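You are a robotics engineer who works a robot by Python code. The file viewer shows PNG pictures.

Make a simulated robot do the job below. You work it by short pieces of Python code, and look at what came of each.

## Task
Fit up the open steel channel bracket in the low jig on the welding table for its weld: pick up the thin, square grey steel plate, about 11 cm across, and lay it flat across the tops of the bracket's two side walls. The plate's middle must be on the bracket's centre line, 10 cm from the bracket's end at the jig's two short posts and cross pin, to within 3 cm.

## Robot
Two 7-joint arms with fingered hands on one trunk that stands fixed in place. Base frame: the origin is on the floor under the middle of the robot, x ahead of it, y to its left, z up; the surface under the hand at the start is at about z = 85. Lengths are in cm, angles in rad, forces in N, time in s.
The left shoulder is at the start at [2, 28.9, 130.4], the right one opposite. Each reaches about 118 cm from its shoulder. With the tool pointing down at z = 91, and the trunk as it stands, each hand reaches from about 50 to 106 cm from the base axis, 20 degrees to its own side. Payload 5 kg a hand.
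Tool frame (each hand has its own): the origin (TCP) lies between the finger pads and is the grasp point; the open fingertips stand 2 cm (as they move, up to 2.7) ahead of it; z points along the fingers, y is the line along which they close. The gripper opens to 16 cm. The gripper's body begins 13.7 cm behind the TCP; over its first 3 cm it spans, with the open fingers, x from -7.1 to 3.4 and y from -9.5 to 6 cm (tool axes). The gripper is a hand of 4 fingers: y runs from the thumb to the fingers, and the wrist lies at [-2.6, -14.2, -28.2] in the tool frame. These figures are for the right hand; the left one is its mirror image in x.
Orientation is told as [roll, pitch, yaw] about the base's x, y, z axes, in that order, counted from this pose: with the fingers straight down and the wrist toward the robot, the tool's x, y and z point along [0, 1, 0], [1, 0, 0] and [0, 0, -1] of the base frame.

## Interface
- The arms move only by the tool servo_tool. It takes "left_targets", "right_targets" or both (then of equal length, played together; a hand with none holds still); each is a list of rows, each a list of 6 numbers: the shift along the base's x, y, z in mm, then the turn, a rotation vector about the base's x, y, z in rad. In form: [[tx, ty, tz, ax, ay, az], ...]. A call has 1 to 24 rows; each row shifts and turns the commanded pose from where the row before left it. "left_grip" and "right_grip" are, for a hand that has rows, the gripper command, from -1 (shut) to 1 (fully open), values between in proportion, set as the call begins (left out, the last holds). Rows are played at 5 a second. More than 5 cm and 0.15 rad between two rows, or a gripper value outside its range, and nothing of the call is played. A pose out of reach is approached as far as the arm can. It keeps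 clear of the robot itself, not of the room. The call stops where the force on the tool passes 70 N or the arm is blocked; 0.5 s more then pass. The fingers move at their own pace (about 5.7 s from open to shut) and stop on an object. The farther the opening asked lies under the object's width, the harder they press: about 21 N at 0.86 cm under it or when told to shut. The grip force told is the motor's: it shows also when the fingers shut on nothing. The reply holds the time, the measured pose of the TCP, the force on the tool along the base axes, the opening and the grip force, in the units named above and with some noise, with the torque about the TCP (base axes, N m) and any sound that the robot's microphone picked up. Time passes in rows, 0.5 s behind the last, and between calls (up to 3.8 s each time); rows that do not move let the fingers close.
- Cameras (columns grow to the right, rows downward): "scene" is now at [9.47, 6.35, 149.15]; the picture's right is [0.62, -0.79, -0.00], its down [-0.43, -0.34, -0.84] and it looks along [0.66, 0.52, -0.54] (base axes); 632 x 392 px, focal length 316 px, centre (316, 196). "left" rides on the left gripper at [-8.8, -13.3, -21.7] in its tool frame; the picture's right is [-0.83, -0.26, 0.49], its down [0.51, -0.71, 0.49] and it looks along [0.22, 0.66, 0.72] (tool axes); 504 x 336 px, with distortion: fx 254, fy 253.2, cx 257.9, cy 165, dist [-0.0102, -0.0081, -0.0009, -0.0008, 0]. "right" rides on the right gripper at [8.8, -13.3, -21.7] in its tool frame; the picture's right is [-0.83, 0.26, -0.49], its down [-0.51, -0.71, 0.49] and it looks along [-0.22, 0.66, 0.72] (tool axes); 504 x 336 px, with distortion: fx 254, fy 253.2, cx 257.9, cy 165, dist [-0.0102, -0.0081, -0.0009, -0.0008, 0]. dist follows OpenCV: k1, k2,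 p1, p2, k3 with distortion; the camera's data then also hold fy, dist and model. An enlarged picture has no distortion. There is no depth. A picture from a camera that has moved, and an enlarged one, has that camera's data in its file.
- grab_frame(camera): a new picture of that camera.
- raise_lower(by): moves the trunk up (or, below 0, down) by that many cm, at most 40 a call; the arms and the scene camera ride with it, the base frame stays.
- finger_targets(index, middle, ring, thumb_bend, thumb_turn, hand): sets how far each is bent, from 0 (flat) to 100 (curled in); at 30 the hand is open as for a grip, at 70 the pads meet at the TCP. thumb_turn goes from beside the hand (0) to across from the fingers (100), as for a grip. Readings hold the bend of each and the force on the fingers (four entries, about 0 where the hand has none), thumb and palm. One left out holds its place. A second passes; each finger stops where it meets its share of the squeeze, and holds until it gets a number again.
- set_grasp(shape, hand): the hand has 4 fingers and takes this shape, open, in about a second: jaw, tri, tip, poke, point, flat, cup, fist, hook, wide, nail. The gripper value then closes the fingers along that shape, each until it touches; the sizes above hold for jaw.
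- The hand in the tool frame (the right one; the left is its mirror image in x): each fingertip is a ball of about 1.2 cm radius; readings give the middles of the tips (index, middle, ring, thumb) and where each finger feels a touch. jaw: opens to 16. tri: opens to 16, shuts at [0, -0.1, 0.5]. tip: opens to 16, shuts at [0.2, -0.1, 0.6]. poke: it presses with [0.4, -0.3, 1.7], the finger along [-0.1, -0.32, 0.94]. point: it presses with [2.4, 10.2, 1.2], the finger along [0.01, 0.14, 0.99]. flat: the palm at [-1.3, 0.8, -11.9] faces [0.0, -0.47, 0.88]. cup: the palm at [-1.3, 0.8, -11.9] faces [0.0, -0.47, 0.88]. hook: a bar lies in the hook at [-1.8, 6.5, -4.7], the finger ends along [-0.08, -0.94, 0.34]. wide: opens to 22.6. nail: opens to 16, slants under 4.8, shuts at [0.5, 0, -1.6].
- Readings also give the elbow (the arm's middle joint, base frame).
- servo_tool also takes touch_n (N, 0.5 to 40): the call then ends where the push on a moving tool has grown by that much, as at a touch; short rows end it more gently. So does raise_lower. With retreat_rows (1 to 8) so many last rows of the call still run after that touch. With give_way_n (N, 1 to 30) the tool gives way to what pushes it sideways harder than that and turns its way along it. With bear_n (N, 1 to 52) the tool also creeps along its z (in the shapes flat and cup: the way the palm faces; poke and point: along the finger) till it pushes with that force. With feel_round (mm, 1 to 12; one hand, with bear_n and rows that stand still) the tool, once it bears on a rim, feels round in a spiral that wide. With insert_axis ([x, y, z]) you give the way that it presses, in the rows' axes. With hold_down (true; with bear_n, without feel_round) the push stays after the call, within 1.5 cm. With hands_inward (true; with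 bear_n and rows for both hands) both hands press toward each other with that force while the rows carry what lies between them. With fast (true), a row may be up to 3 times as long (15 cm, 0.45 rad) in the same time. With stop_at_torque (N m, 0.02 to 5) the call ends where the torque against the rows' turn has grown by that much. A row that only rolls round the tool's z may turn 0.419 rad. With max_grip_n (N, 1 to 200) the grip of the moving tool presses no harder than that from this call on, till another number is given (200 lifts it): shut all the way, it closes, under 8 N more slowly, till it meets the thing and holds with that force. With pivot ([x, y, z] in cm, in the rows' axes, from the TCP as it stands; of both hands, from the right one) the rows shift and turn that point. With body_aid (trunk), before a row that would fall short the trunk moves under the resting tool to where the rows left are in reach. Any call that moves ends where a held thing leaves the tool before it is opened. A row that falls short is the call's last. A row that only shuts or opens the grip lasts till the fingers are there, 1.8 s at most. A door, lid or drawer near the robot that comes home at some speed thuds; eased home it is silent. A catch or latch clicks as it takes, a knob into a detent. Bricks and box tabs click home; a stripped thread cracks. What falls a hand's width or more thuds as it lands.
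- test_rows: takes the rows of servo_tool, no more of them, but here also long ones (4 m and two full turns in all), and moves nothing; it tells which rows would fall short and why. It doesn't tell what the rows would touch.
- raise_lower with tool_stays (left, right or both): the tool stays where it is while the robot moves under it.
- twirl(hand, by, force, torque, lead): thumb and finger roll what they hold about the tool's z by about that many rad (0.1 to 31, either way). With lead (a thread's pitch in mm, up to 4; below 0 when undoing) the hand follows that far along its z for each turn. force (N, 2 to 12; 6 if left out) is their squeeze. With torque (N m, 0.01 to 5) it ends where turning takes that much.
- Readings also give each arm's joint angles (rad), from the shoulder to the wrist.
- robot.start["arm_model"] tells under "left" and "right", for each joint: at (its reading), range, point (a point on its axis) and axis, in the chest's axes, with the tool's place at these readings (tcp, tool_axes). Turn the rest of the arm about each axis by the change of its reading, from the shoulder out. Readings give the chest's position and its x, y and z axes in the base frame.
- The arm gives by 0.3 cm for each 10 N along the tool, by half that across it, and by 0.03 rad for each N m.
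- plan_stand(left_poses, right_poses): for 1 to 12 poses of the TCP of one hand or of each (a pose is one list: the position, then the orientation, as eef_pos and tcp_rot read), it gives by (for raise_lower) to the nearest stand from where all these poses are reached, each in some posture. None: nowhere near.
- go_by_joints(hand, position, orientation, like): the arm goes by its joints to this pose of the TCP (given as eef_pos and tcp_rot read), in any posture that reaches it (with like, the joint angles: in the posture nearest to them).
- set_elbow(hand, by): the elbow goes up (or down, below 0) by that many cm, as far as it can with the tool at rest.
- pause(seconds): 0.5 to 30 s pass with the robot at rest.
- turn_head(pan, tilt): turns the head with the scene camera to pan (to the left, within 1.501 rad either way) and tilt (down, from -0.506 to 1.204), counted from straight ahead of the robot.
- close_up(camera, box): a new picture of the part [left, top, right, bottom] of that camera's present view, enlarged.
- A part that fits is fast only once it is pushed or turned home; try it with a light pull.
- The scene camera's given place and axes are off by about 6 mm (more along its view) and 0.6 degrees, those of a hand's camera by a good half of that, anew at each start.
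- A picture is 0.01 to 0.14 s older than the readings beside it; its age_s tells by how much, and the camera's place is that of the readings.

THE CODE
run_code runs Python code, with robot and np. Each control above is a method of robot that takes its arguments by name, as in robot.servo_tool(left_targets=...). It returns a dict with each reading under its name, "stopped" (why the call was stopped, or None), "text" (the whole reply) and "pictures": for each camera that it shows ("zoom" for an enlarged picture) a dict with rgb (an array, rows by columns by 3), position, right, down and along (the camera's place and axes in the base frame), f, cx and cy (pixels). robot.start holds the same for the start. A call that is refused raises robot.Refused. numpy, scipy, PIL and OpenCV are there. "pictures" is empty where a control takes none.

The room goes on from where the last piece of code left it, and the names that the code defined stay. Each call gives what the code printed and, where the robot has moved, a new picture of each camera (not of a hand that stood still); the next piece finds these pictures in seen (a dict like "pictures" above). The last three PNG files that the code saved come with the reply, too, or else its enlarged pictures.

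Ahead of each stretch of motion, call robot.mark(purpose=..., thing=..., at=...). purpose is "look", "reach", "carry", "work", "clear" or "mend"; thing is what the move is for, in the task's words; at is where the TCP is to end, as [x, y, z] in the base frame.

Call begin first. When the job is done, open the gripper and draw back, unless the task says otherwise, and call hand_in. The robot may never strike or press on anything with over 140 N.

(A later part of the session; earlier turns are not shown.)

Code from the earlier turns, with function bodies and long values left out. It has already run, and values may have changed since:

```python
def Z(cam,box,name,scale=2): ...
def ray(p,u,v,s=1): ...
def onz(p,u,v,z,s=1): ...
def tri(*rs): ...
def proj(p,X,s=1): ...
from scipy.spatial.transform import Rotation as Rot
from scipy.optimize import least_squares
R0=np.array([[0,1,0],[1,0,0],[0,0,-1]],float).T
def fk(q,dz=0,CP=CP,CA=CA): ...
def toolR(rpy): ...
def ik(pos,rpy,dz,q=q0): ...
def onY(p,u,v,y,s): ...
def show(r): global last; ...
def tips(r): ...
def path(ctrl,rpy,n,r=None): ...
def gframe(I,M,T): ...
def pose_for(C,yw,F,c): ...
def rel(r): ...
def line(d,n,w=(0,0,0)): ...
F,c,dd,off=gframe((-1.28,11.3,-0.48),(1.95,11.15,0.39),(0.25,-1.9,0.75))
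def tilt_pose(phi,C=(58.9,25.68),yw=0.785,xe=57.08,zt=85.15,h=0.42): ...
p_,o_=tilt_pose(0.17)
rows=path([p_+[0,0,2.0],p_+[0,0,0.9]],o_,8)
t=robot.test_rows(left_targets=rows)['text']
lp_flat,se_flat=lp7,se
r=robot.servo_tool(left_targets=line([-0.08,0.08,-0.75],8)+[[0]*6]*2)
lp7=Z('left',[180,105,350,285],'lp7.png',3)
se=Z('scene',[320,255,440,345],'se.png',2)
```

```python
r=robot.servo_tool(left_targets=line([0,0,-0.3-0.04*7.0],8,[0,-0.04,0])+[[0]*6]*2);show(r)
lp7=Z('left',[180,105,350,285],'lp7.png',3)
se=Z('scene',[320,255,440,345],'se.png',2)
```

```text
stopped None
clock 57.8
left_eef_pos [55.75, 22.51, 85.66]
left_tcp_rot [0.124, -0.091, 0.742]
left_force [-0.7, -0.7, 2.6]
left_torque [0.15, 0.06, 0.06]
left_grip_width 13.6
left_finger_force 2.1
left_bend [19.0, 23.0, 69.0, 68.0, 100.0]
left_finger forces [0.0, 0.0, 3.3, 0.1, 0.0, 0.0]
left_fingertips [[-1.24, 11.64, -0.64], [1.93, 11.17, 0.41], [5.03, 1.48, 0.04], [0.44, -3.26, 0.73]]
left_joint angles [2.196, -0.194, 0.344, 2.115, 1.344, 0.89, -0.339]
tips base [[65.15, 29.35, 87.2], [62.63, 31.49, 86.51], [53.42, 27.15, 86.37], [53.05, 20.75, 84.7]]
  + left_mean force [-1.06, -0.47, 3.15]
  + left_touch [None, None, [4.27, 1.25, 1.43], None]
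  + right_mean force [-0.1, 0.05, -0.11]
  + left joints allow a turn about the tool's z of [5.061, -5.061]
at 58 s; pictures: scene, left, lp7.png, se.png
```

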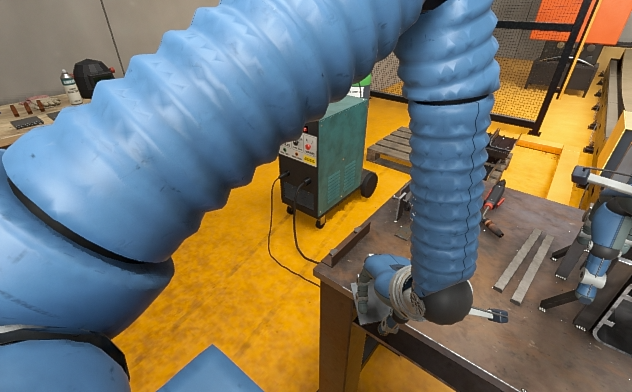

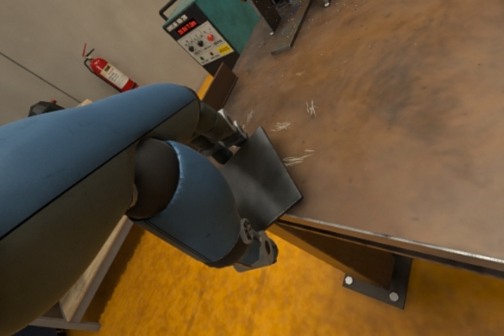

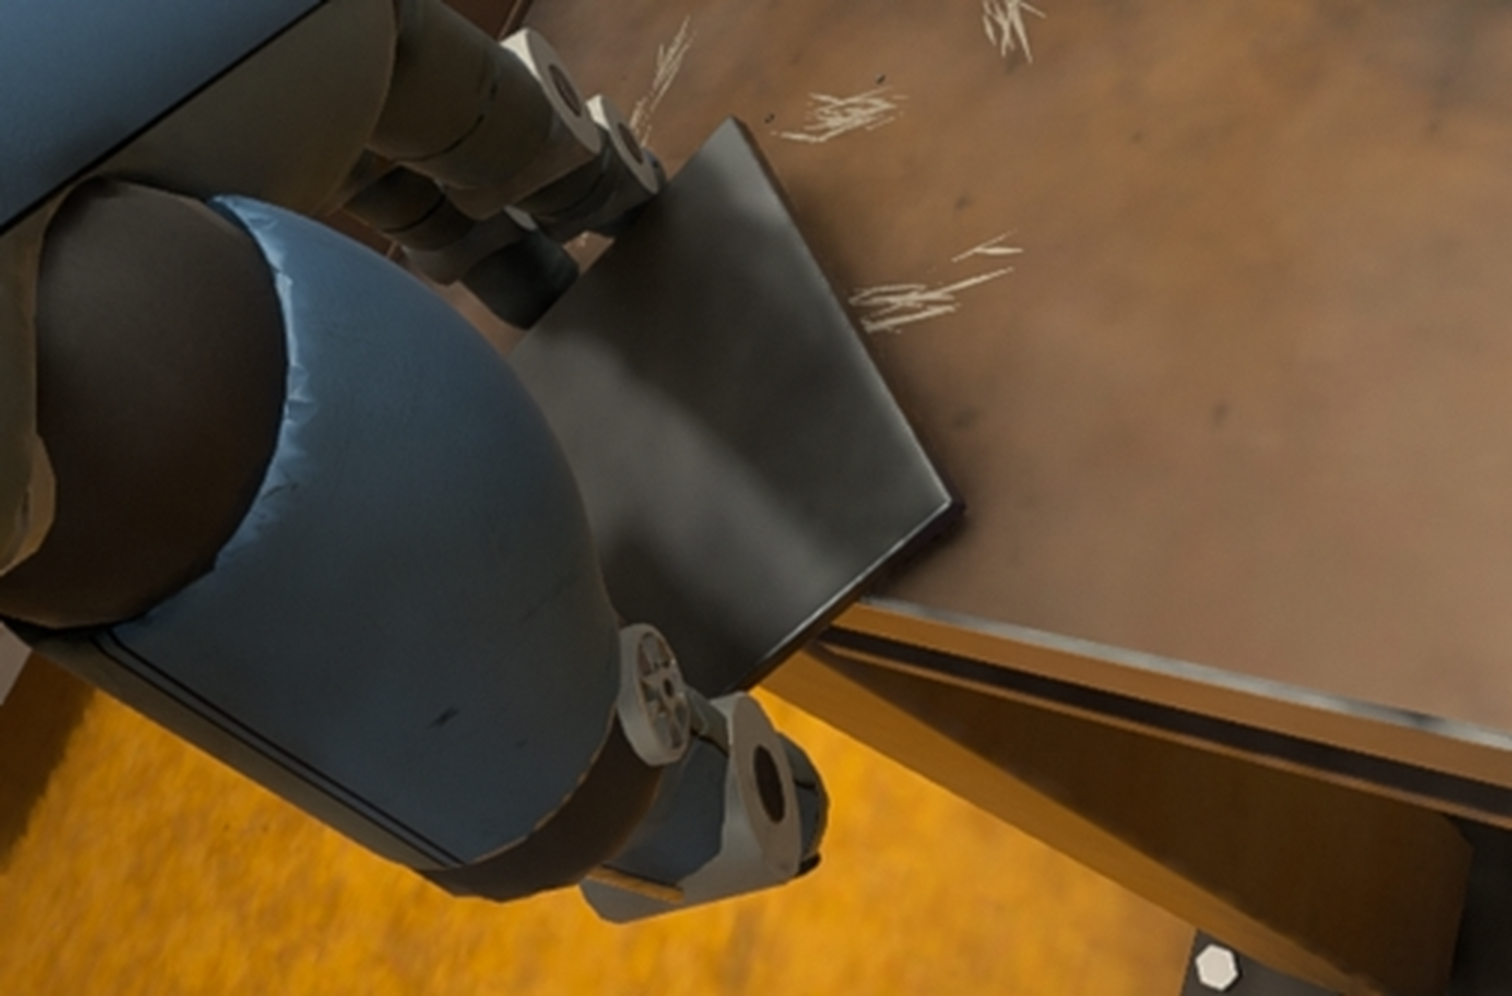

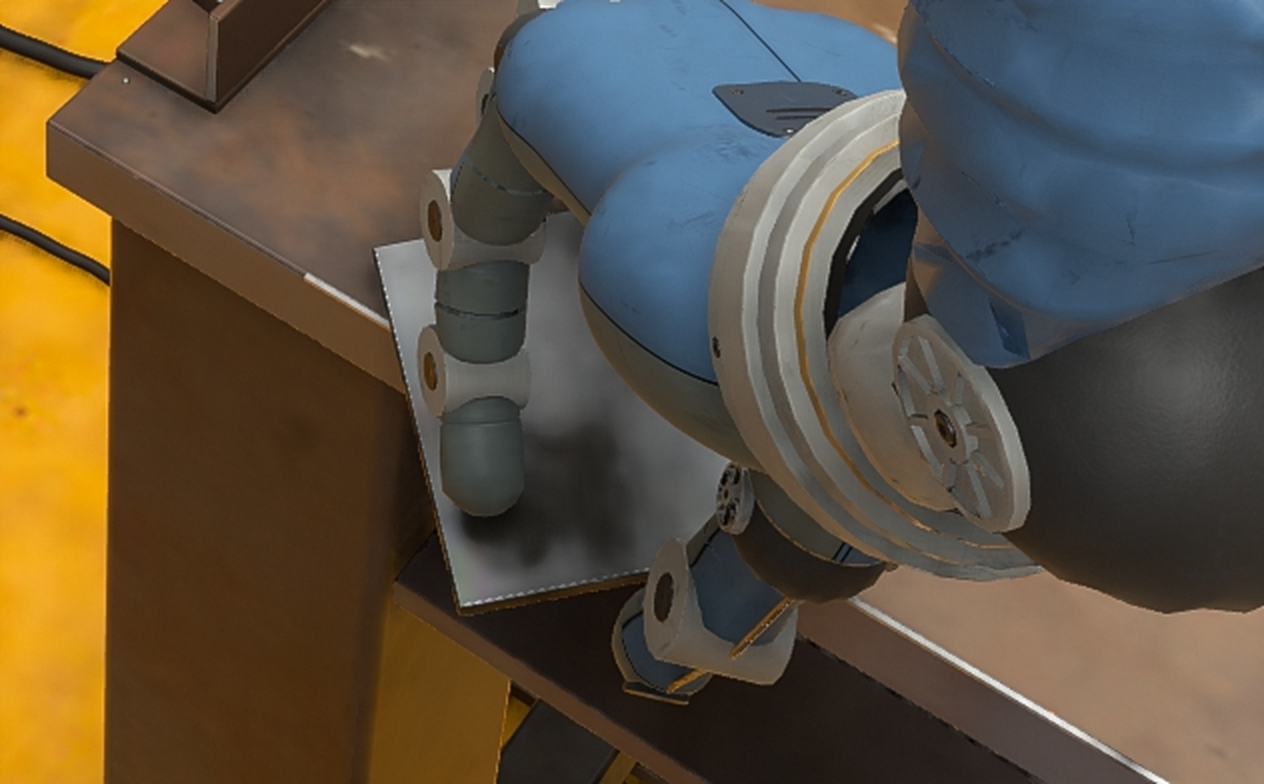

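```python
for ztop in (85.6,85.9):
    c1=onz(lp_flat,802,171,ztop,3);c2=onz(lp_flat,991,526,ztop,3);e=onz(lp_flat,900,617,ztop-0.5,3)
    s3=onz(se_flat,461,574,ztop,2);s0=onz(se_flat,373,252,ztop,2);es=onz(se_flat,830,586,ztop-0.5,2)
    def rt(X,E,phi): return E+Rot.from_euler('y',-phi).apply(X-E)
    s=least_squares(lambda x:np.r_[proj(lp7,rt(c1,e,x[0]),3)-[734,115],proj(lp7,rt(c2,e,x[0]),3)-[952,501]],[0.1]);print(s.x,s.fun.round(1))
    s2=least_squares(lambda x:np.r_[proj(se,rt(s3,es,x[0]),2)-[458,607],proj(se,rt(s0,es,x[0]),2)-[373,249]],[0.1]);print(s2.x,s2.fun.round(1))
    C=(c1+c2)/2+5.65*np.array([-.707,.707,0])
    for phi in (s.x[0],s2.x[0]):
        print(((rt(tips(r),e,-phi)-C)@Rot.from_euler('z',0.785).as_matrix()).round(2).tolist())
for t in tips(r): print(proj(lp7,t,3).round(0),proj(se,t,2).round(0))
```

```text
[0.20906474] [ 0.2 -1.8  3.5  0.4]
[0.23865331] [ 0.9 -0.7 -1.7 -2.8]
[[7.22, -1.98, -0.1], [6.89, 1.38, -0.26], [-2.56, 4.7, 1.52], [-7.6, 0.67, -0.04]]
[[7.23, -1.98, -0.35], [6.9, 1.37, -0.42], [-2.52, 4.66, 1.62], [-7.59, 0.66, 0.08]]
[0.20669977] [ 0.5 -2.3  3.2 -0.6]
[0.23851359] [ 0.9 -0.7 -1.7 -2.7]
[[7.46, -1.85, -0.39], [7.13, 1.5, -0.55], [-2.33, 4.83, 1.21], [-7.36, 0.8, -0.36]]
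[[7.46, -1.85, -0.65], [7.13, 1.51, -0.73], [-2.29, 4.79, 1.32], [-7.35, 0.8, -0.22]]
[611. 180.] [618. 166.]
[533. 284.] [511. 199.]
[481. 679.] [475. 483.]
[748. 807.] [675. 663.]
at 58 s; pictures: none, as the robot has not moved
```

```python
robot.mark(purpose='reach',thing='square grey steel plate',at=r['left_eef_pos'])
r=robot.finger_targets(index=23,middle=24,thumb_bend=90,hand='left');show(r)
r=robot.pause(seconds=1.0);show(r)
lp7=Z('left',[180,105,350,285],'lp7.png',3)
se=Z('scene',[320,255,440,345],'se.png',2)
```

```text
stopped None
clock 59.3
left_eef_pos [55.66, 22.43, 85.63]
left_tcp_rot [0.127, -0.093, 0.744]
left_force [-2.2, 0.2, 3.2]
left_torque [0.25, 0.1, 0.08]
left_grip_width 11.97
left_finger_force 22.5
left_bend [19.0, 23.0, 70.0, 71.0, 100.0]
left_finger forces [9.5, 7.4, 8.8, 0.0, 19.6, 0.0]
left_fingertips [[-1.34, 11.43, -0.51], [2.03, 11.22, 0.29], [4.81, 1.29, -0.1], [-0.05, -1.81, 0.56]]
left_joint angles [2.196, -0.197, 0.344, 2.114, 1.351, 0.894, -0.344]
tips base [[64.95, 29.09, 87.03], [62.49, 31.51, 86.64], [53.33, 26.76, 86.46], [54.36, 21.26, 84.9]]
  + left_mean force [-2.24, -0.51, 2.73]
  + left_touch [[-1.5, 10.47, -0.51], [1.98, 10.19, 0.44], [4.07, 0.97, 1.36], [-0.07, -0.78, 0.6]]
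  + right_mean force [-0.17, -0.13, -0.03]
stopped None
clock 60.3
left_eef_pos [55.69, 22.44, 85.64]
left_tcp_rot [0.128, -0.094, 0.743]
left_force [-2.8, 0.9, 4.0]
left_torque [0.25, 0.08, 0.1]
left_grip_width 11.97
left_finger_force 22.5
left_bend [19.0, 23.0, 70.0, 71.0, 100.0]
left_finger forces [9.4, 7.3, 8.4, 0.0, 19.7, 0.0]
left_fingertips [[-1.34, 11.43, -0.51], [1.93, 11.1, 0.36], [4.86, 1.18, -0.13], [-0.11, -1.87, 0.66]]
left_joint angles [2.196, -0.197, 0.344, 2.114, 1.351, 0.894, -0.342]
tips base [[64.99, 29.09, 87.05], [62.51, 31.37, 86.57], [53.25, 26.72, 86.5], [54.38, 21.2, 84.8]]
  + left_mean force [-2.49, 0.2, 4.05]
  + left_touch [[-1.48, 10.51, -0.32], [1.88, 10.16, 0.42], [4.0, 1.0, 1.18], [0.05, -0.76, 0.62]]
  + right_mean force [0.13, -0.29, 0.07]
at 60 s; pictures: scene, left, lp7.png, se.png
```

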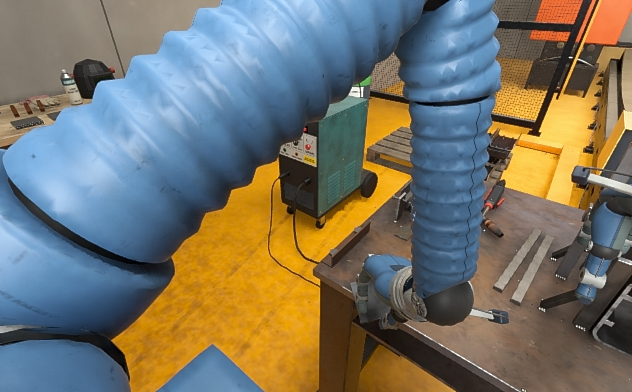

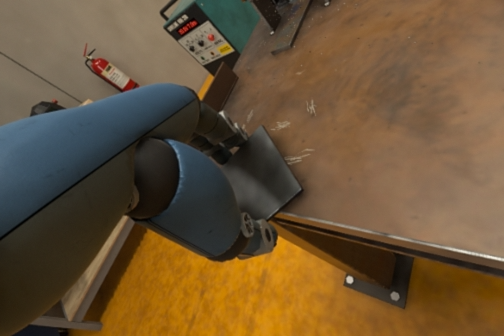

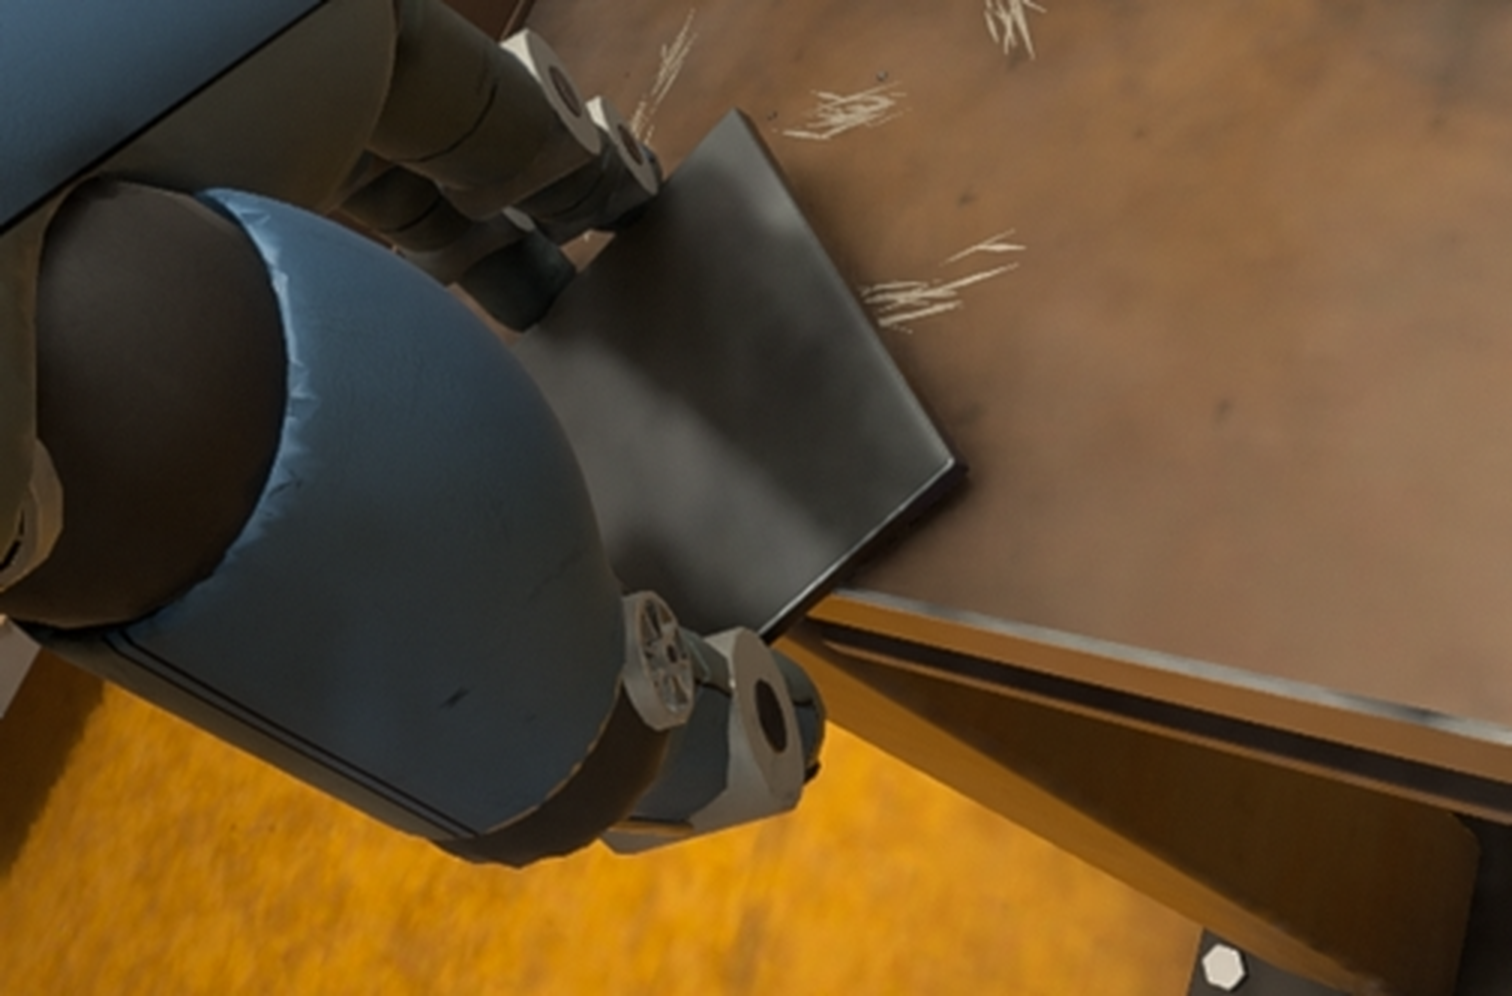

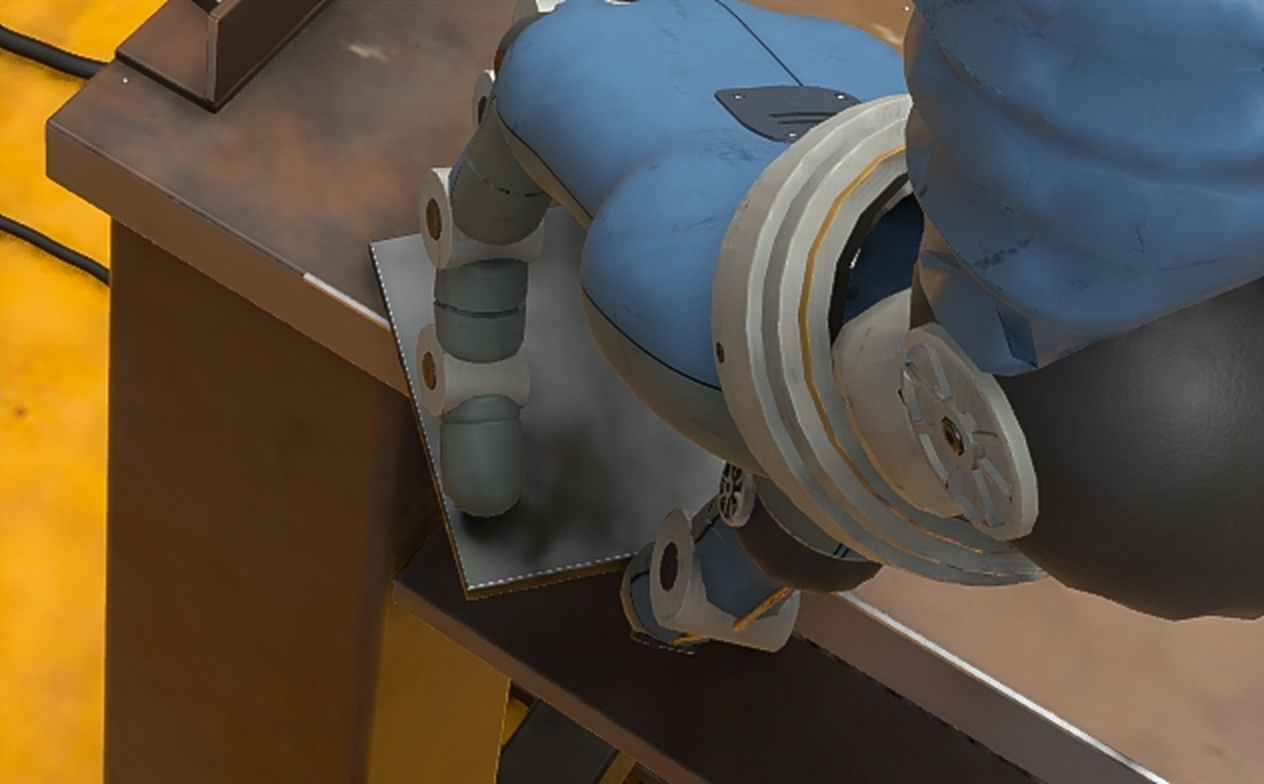

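```python
robot.mark(purpose='carry',thing='square grey steel plate',at=[101.0,28.8,94.0])
r=robot.servo_tool(left_targets=line([0.6,0,2.4],8)+[[0]*6]*3);show(r)
lp8=Z('left',[180,105,350,285],'lp8.png',3)
se8=Z('scene',[320,245,440,335],'se8.png',2)
```

```text
stopped stopped in row 6 (left hand): the held thing left the tool; the commanded pose is now the measured one
clock 61.7
left_eef_pos [56.18, 22.3, 87.49]
left_tcp_rot [0.119, -0.09, 0.743]
left_force [-0.3, 0.0, 0.2]
left_torque [0.03, -0.01, -0.03]
left_grip_width 7.19
left_finger_force 0.1
left_bend [25.0, 24.0, 70.0, 84.0, 100.0]
left_finger forces [0.0, 0.0, 0.0, 0.1, 0.0, 0.0]
left_fingertips [[-1.39, 10.33, 0.13], [1.94, 10.88, 0.51], [4.88, 1.24, 0.03], [-0.68, 1.7, -0.83]]
left_joint angles [2.238, -0.18, 0.353, 2.126, 1.367, 0.883, -0.375]
tips base [[64.7, 28.27, 88.13], [62.83, 31.11, 88.19], [53.77, 26.67, 88.15], [57.9, 22.83, 88.38]]
  + left joints allow a turn about the tool's z of [4.887, -5.061]
  + stopped in row 6 (left hand) the held thing left the tool; the commanded pose is now the measured one
at 62 s; pictures: scene, left, lp8.png, se8.png
```

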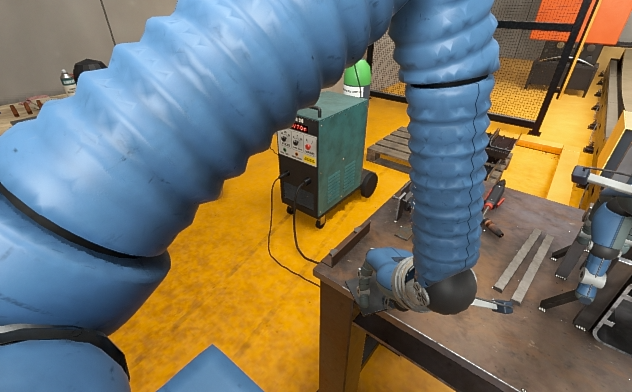

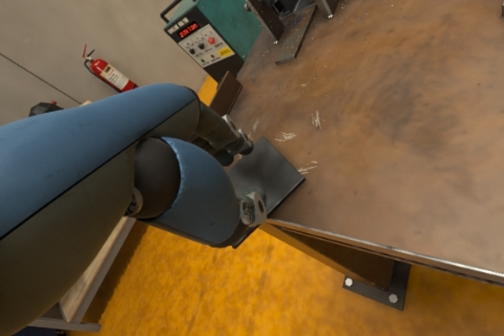

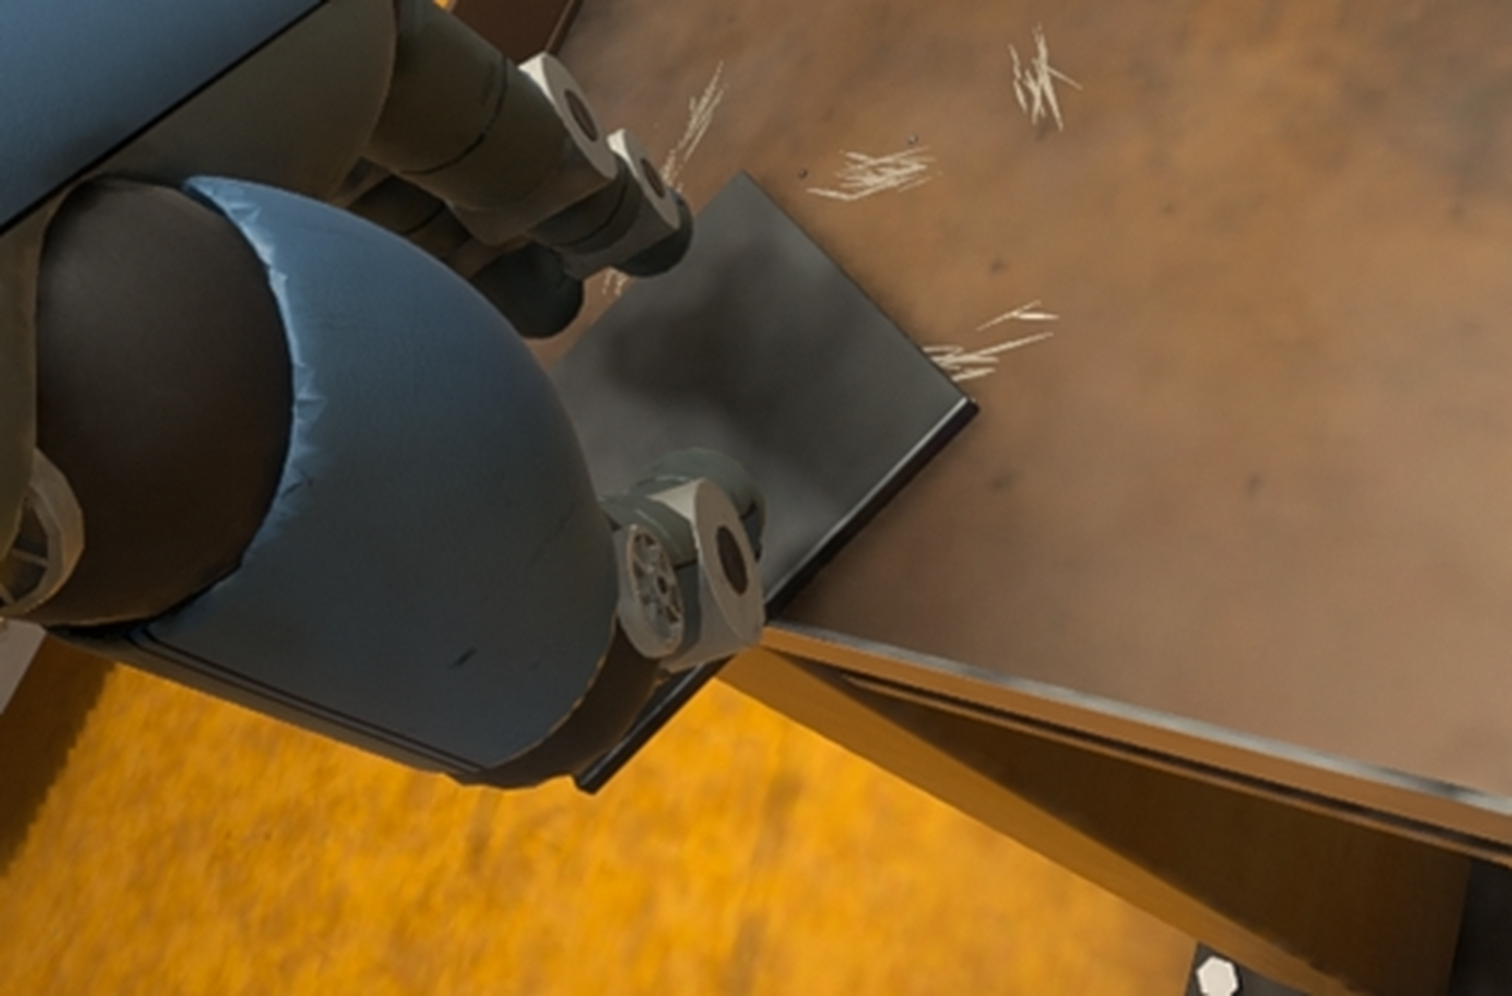

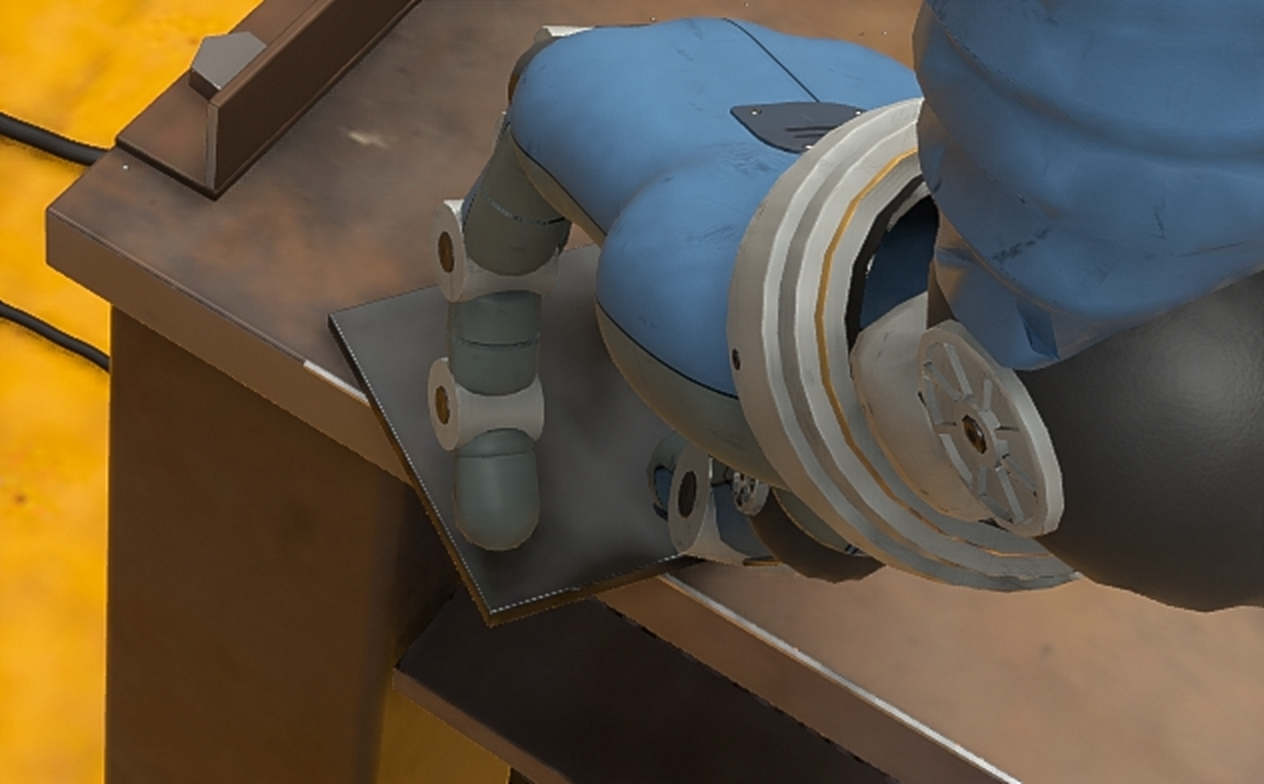

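```python
print([l for l in r['text'].split('\n') if 'sound' in l or 'heard' in l])
for z in (85.7,85.9):
    B=np.array([onz(lp8,u,v,z,3) for u,v in [(741,170),(969,397),(577,783)]])
    print(B.round(2).tolist(),((B[0]+B[2])/2).round(2),np.arctan2(*(B[0]-B[1])[1::-1]),np.arctan2(*(B[2]-B[1])[1::-1])-np.pi/2,np.linalg.norm(B[0]-B[1]),np.linalg.norm(B[2]-B[1]),onz(lp8,790,626,z-0.5,3))
    B=np.array([onz(se8,u,v,z,2) for u,v in [(329,314),(490,612)]]);yy=np.arctan2(*(B[0]-B[1])[1::-1])
    print('  scene',B.round(2).tolist(),yy,B.mean(0)+5.65*np.array([np.sin(yy),-np.cos(yy),0]),onz(se8,700,597,z-0.5,2))
for t in (0.4,0.5,0.6): print(t,proj(se8,B[1]-[0,0,t],2))
```

```text
[]
[[68.16, 28.96, 85.7], [62.31, 19.75, 85.7], [52.81, 25.92, 85.7]] [60.49 27.44 85.7 ] 1.0044280833034622 0.9943639309458274 10.914320623720688 11.32779401147988 [57.14793604 22.43818683 85.2       ]
  scene [[59.03, 35.54, 85.7], [53.03, 26.35, 85.7]] 0.9923623462635192 [60.75688859 27.85972681 85.7       ] [57.28823287 22.27552382 85.2       ]
[[68.02, 28.72, 85.9], [62.22, 19.6, 85.9], [52.81, 25.71, 85.9]] [60.41 27.21 85.9 ] 1.0044280833034631 0.9943639309458279 10.810325191384132 11.219858861299034 [57.10672677 22.26584447 85.4       ]
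  scene [[58.87, 35.45, 85.9], [52.89, 26.29, 85.9]] 0.9923623462635193 [60.61035209 27.78087823 85.9       ] [57.13889505 22.22441211 85.4       ]
0.4 [489.17384201 621.29289034]
0.5 [488.8845706  623.65336175]
0.6 [488.59572473 626.01036075]
at 62 s; pictures: none, as the robot has not moved
```

```python
from scipy.optimize import minimize
def corners(C,th):
    R=np.array([[np.cos(th),-np.sin(th)],[np.sin(th),np.cos(th)]]);return C+np.array([[5.44,5.65],[5.44,-5.65],[-5.44,-5.65],[-5.44,5.65]])@R.T
def support(C,th,xe=57.1):
    K=corners(C,th);o=[]
    for i in range(4):
        a,b=K[i],K[(i+1)%4]
        if a[0]>=xe:o.append(a)
        if (a[0]-xe)*(b[0]-xe)<0:o.append(a+(b-a)*(xe-a[0])/(b[0]-a[0]))
    o=np.array(o)
    while True:
        A=np.c_[np.ones(len(o)),o-C].T;w=np.linalg.pinv(A)@[1,0,0]
        if w.min()>=0 or len(o)<=3:return o,w
        o=np.delete(o,w.argmin(),0)
def sim(C,th,v,ang,L,mu=0.3):
    C=np.array(C,float);d=np.array([np.cos(ang),np.sin(ang)])*-0.1
    for k in range(int(L/0.1)):
        u=np.array([np.cos(th),np.sin(th)]);t=np.array([-u[1],u[0]]);rc=5.44*u+v*t
        o,w=support(C,th)
        def f(x):
            vc=d+x[1]*t;q=o-C-rc
            return w@np.linalg.norm(vc+x[0]/10*np.c_[-q[:,1],q[:,0]],axis=1)*(1)+mu*0.55*abs(x[1])
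        x=minimize(f,[0.01,0.01],method='Nelder-Mead',options=dict(xatol=1e-5,fatol=1e-7)).x
        C=C+d+x[1]*t+x[0]/10*np.array([rc[1],-rc[0]]);th+=x[0]/10;v-=x[1]
        if k%10==9:print('  ',round(k*0.1+0.1,1),C.round(2),round(th,2),round(v,2))
for ang in (0.8,1.0,1.2):
    print(ang);sim([60.47,27.4],1.0,-4.4,ang,5)
```

```text
0.8
   1.0 [59.89 27.03] 0.92 -4.05
   2.0 [59.25 26.7 ] 0.83 -3.79
   3.0 [58.56 26.44] 0.74 -3.63
   4.0 [57.83 26.27] 0.65 -3.57
   5.0 [57.12 26.19] 0.55 -3.57
1.0
   1.0 [59.89 27.03] 0.92 -4.24
   2.0 [59.27 26.72] 0.83 -4.18
   3.0 [58.65 26.48] 0.74 -4.18
   4.0 [58.07 26.25] 0.65 -4.19
   5.0 [57.49 26.1 ] 0.57 -4.31
1.2
   1.0 [59.94 27.03] 0.92 -4.4
   2.0 [59.47 26.67] 0.83 -4.4
   3.0 [59.   26.35] 0.75 -4.46
   4.0 [58.51 26.12] 0.67 -4.64
   5.0 [58.02 25.99] 0.59 -4.94
at 62 s; pictures: none, as the robot has not moved
```

```python
o_=np.array([0.30,0.06,0.75])
idx=np.array([-1.33,10.33,0.1])
p_=np.array([68.1,30.75,86.5])-toolR(o_)@idx
print(p_,(p_+np.array(r['left_fingertips'])@toolR(o_).T).round(2))
rows=path([p_+[0,0,1.6],p_+[0,0,1.4],p_],o_,10)
d=-3.6*np.array([np.cos(1.2),np.sin(1.2),0])
t=robot.test_rows(left_targets=rows+line(d,8))['text'];print(t)
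if t.startswith('every'):
    robot.mark(purpose='mend',thing='square grey steel plate',at=(p_+d).tolist())
    r=robot.servo_tool(left_targets=rows);show(r)
    r=robot.servo_tool(left_targets=[[0,0,-1,0,0,0]]*7,touch_n=2);show(r)
    lp8=Z('left',[180,105,350,285],'lp8.png',3)
    se8=Z('scene',[320,245,440,335],'se8.png',2)
```

```text
[59.73074645 24.64937132 87.60712454] [[68.13 30.71 86.45]
 [66.31 33.52 87.04]
 [57.51 28.97 88.94]
 [61.61 25.18 88.1 ]]
every row is in reach
left fingertips at the last pose, as now bent (base frame): [[66.9, 27.4, 86.4], [65.1, 30.2, 87.1], [56.3, 25.7, 88.9], [60.3, 21.9, 88.0]]
stopped None
clock 64.1
left_eef_pos [59.65, 24.83, 87.57]
left_tcp_rot [0.3, 0.065, 0.751]
left_force [0.8, 0.8, -0.5]
left_torque [-0.02, -0.01, 0.0]
left_grip_width 7.14
left_finger_force 0.0
left_bend [24.0, 24.0, 70.0, 84.0, 100.0]
left_finger forces [0.1, 0.0, 0.0, 0.0, 0.0, 0.0]
left_fingertips [[-1.4, 10.41, -0.06], [1.94, 10.88, 0.51], [4.88, 1.24, 0.03], [-0.6, 1.8, -0.74]]
left_joint angles [2.189, -0.056, 0.349, 1.888, 1.698, 0.895, -0.97]
tips base [[68.15, 30.91, 86.54], [66.22, 33.71, 86.95], [57.43, 29.15, 88.9], [61.53, 25.5, 87.98]]
  + left joints allow a turn about the tool's z of [4.363, -5.061]
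stopped stopped in row 7 (left hand): the force on the tool changed by as much as was asked; the commanded pose now lies on the row's line, as far along as the tool got
clock 66.3
left_eef_pos [59.82, 24.87, 87.13]
left_tcp_rot [0.3, 0.056, 0.749]
left_force [-0.6, -0.2, 1.0]
left_torque [0.05, -0.07, 0.0]
left_grip_width 7.19
left_finger_force 0.2
left_bend [24.0, 24.0, 70.0, 84.0, 100.0]
left_finger forces [0.9, 0.0, 0.0, 0.1, 0.0, 0.0]
left_fingertips [[-1.4, 10.41, -0.06], [1.94, 10.88, 0.51], [4.88, 1.24, 0.03], [-0.6, 1.8, -0.74]]
left_joint angles [2.18, -0.065, 0.346, 1.885, 1.689, 0.894, -0.955]
tips base [[68.34, 30.94, 86.19], [66.41, 33.74, 86.61], [57.6, 29.19, 88.47], [61.7, 25.53, 87.56]]
  + left_touch [[-1.72, 10.52, 1.11], None, None, None]
  + left joints allow a turn about the tool's z of [4.363, -5.061]
  + stopped in row 7 (left hand) the force on the tool changed by as much as was asked; the commanded pose now lies on the row's line, as far along as the tool got
at 66 s; pictures: scene, left, lp8.png, se8.png
```

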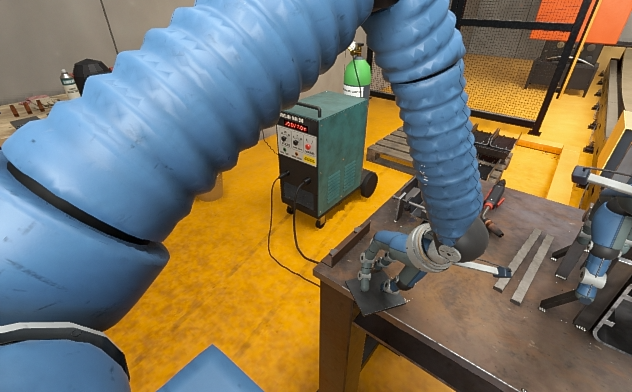

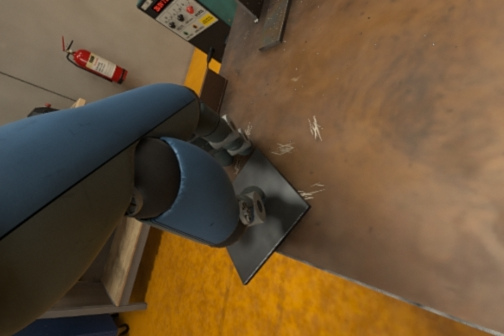

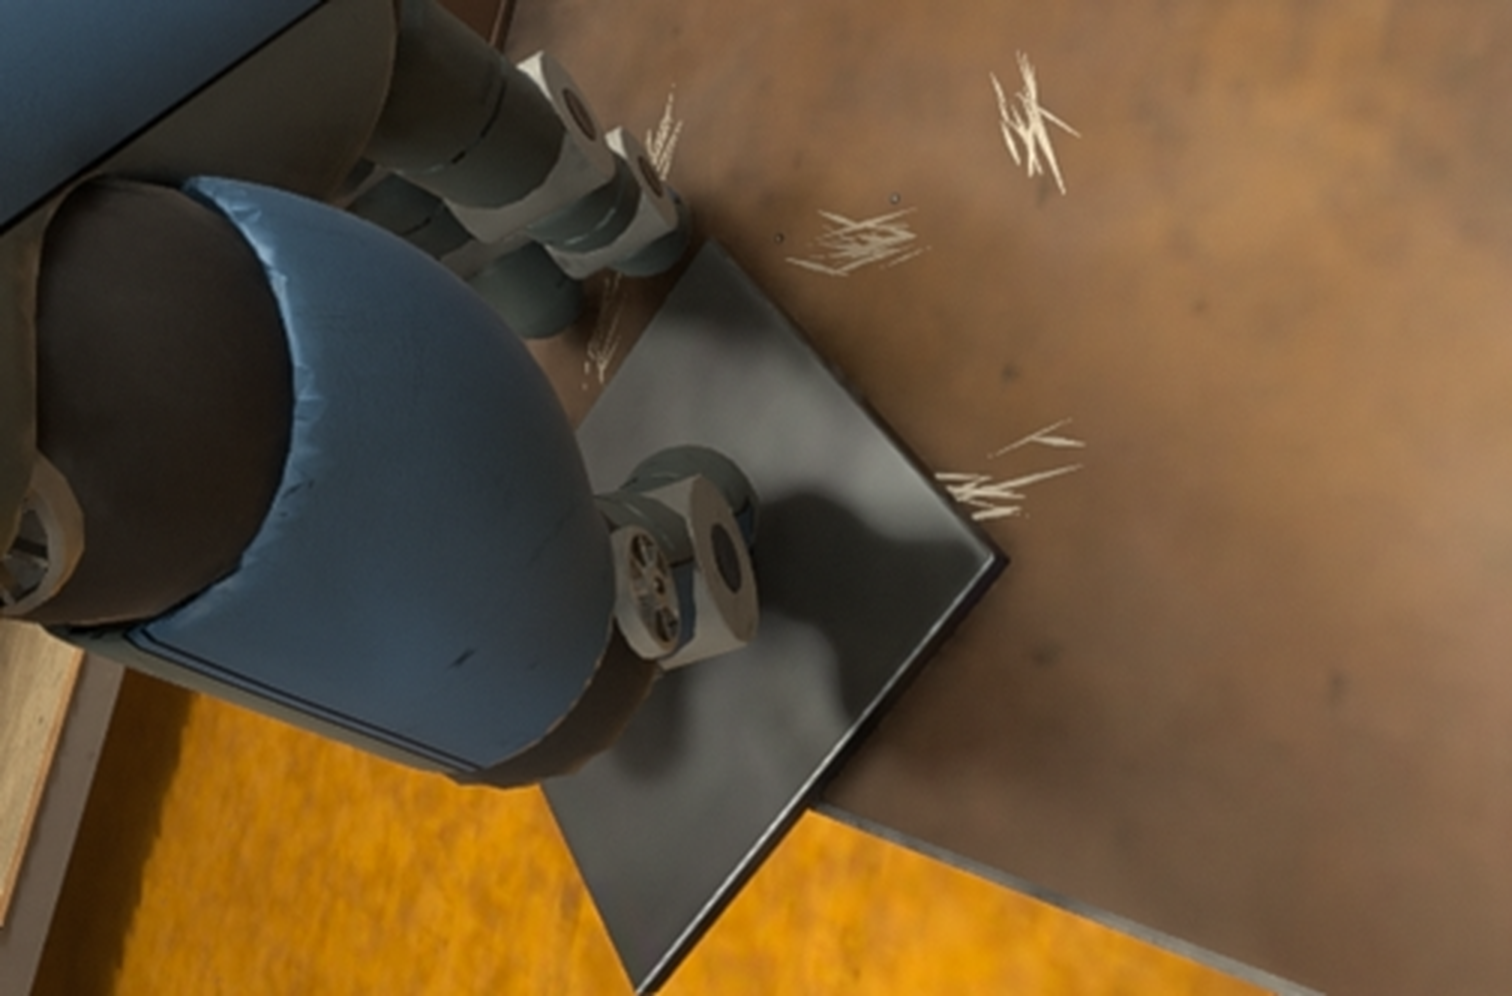

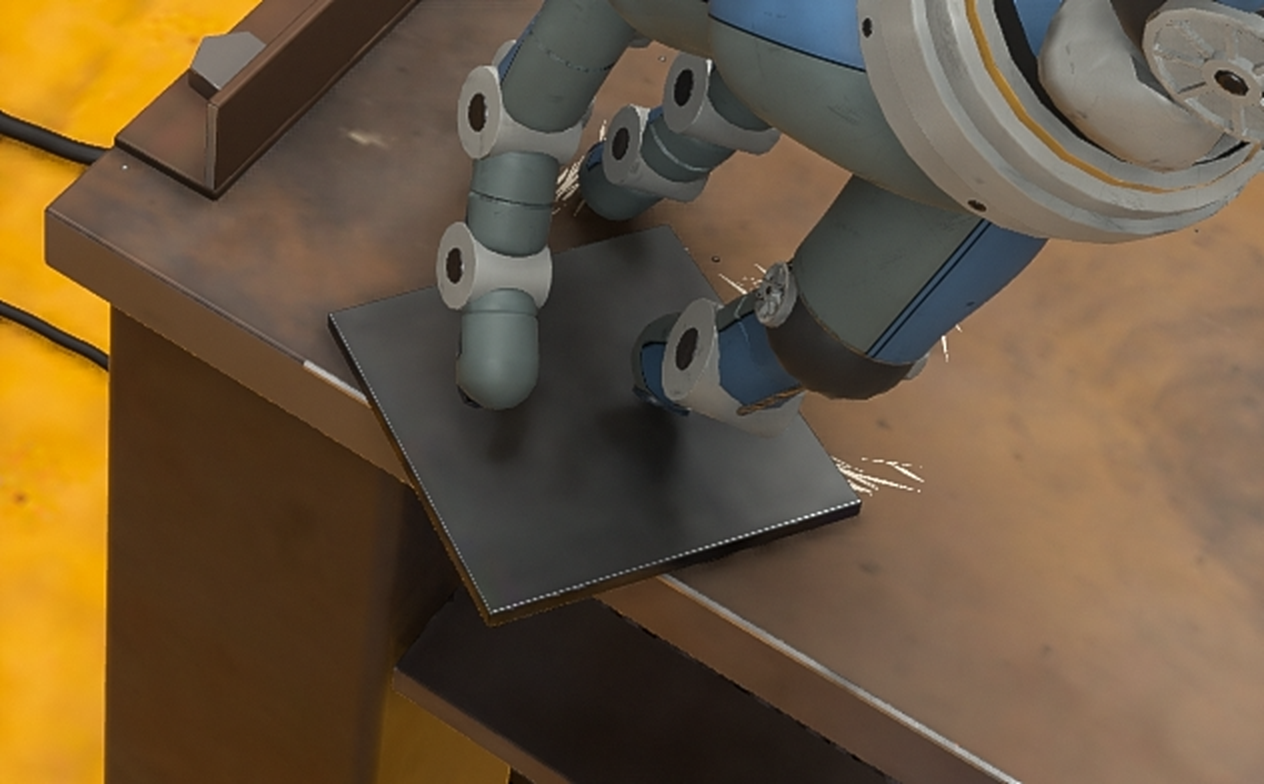

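```python
d=-3.9*np.array([np.cos(1.2),np.sin(1.2),0])
r=robot.servo_tool(left_targets=line(d,12),bear_n=2.5);show(r)
lp8=Z('left',[180,105,350,290],'lp8.png',3)
se8=Z('scene',[320,255,440,345],'se8.png',2)
```

```text
stopped None
clock 69.3
left_eef_pos [58.41, 21.21, 86.86]
left_tcp_rot [0.298, 0.05, 0.753]
left_force [0.2, 1.8, 2.6]
left_torque [0.19, -0.29, 0.11]
left_grip_width 7.51
left_finger_force 1.6
left_bend [23.0, 24.0, 70.0, 91.0, 58.0]
left_finger forces [3.3, 0.0, 0.0, 0.0, 0.0, 0.0]
left_fingertips [[-1.24, 10.74, -0.17], [1.94, 10.88, 0.51], [4.88, 1.24, 0.03], [-4.31, 2.28, -1.55]]
left_joint angles [2.175, -0.115, 0.394, 1.888, 1.719, 0.929, -0.909]
tips base [[67.07, 27.64, 86.12], [64.97, 30.11, 86.4], [56.17, 25.52, 88.2], [63.21, 19.44, 86.96]]
  + left_touch [[-1.5, 10.23, 0.55], None, None, None]
  + left joints allow a turn about the tool's z of [4.538, -5.061]
at 69 s; pictures: scene, left, lp8.png, se8.png
```

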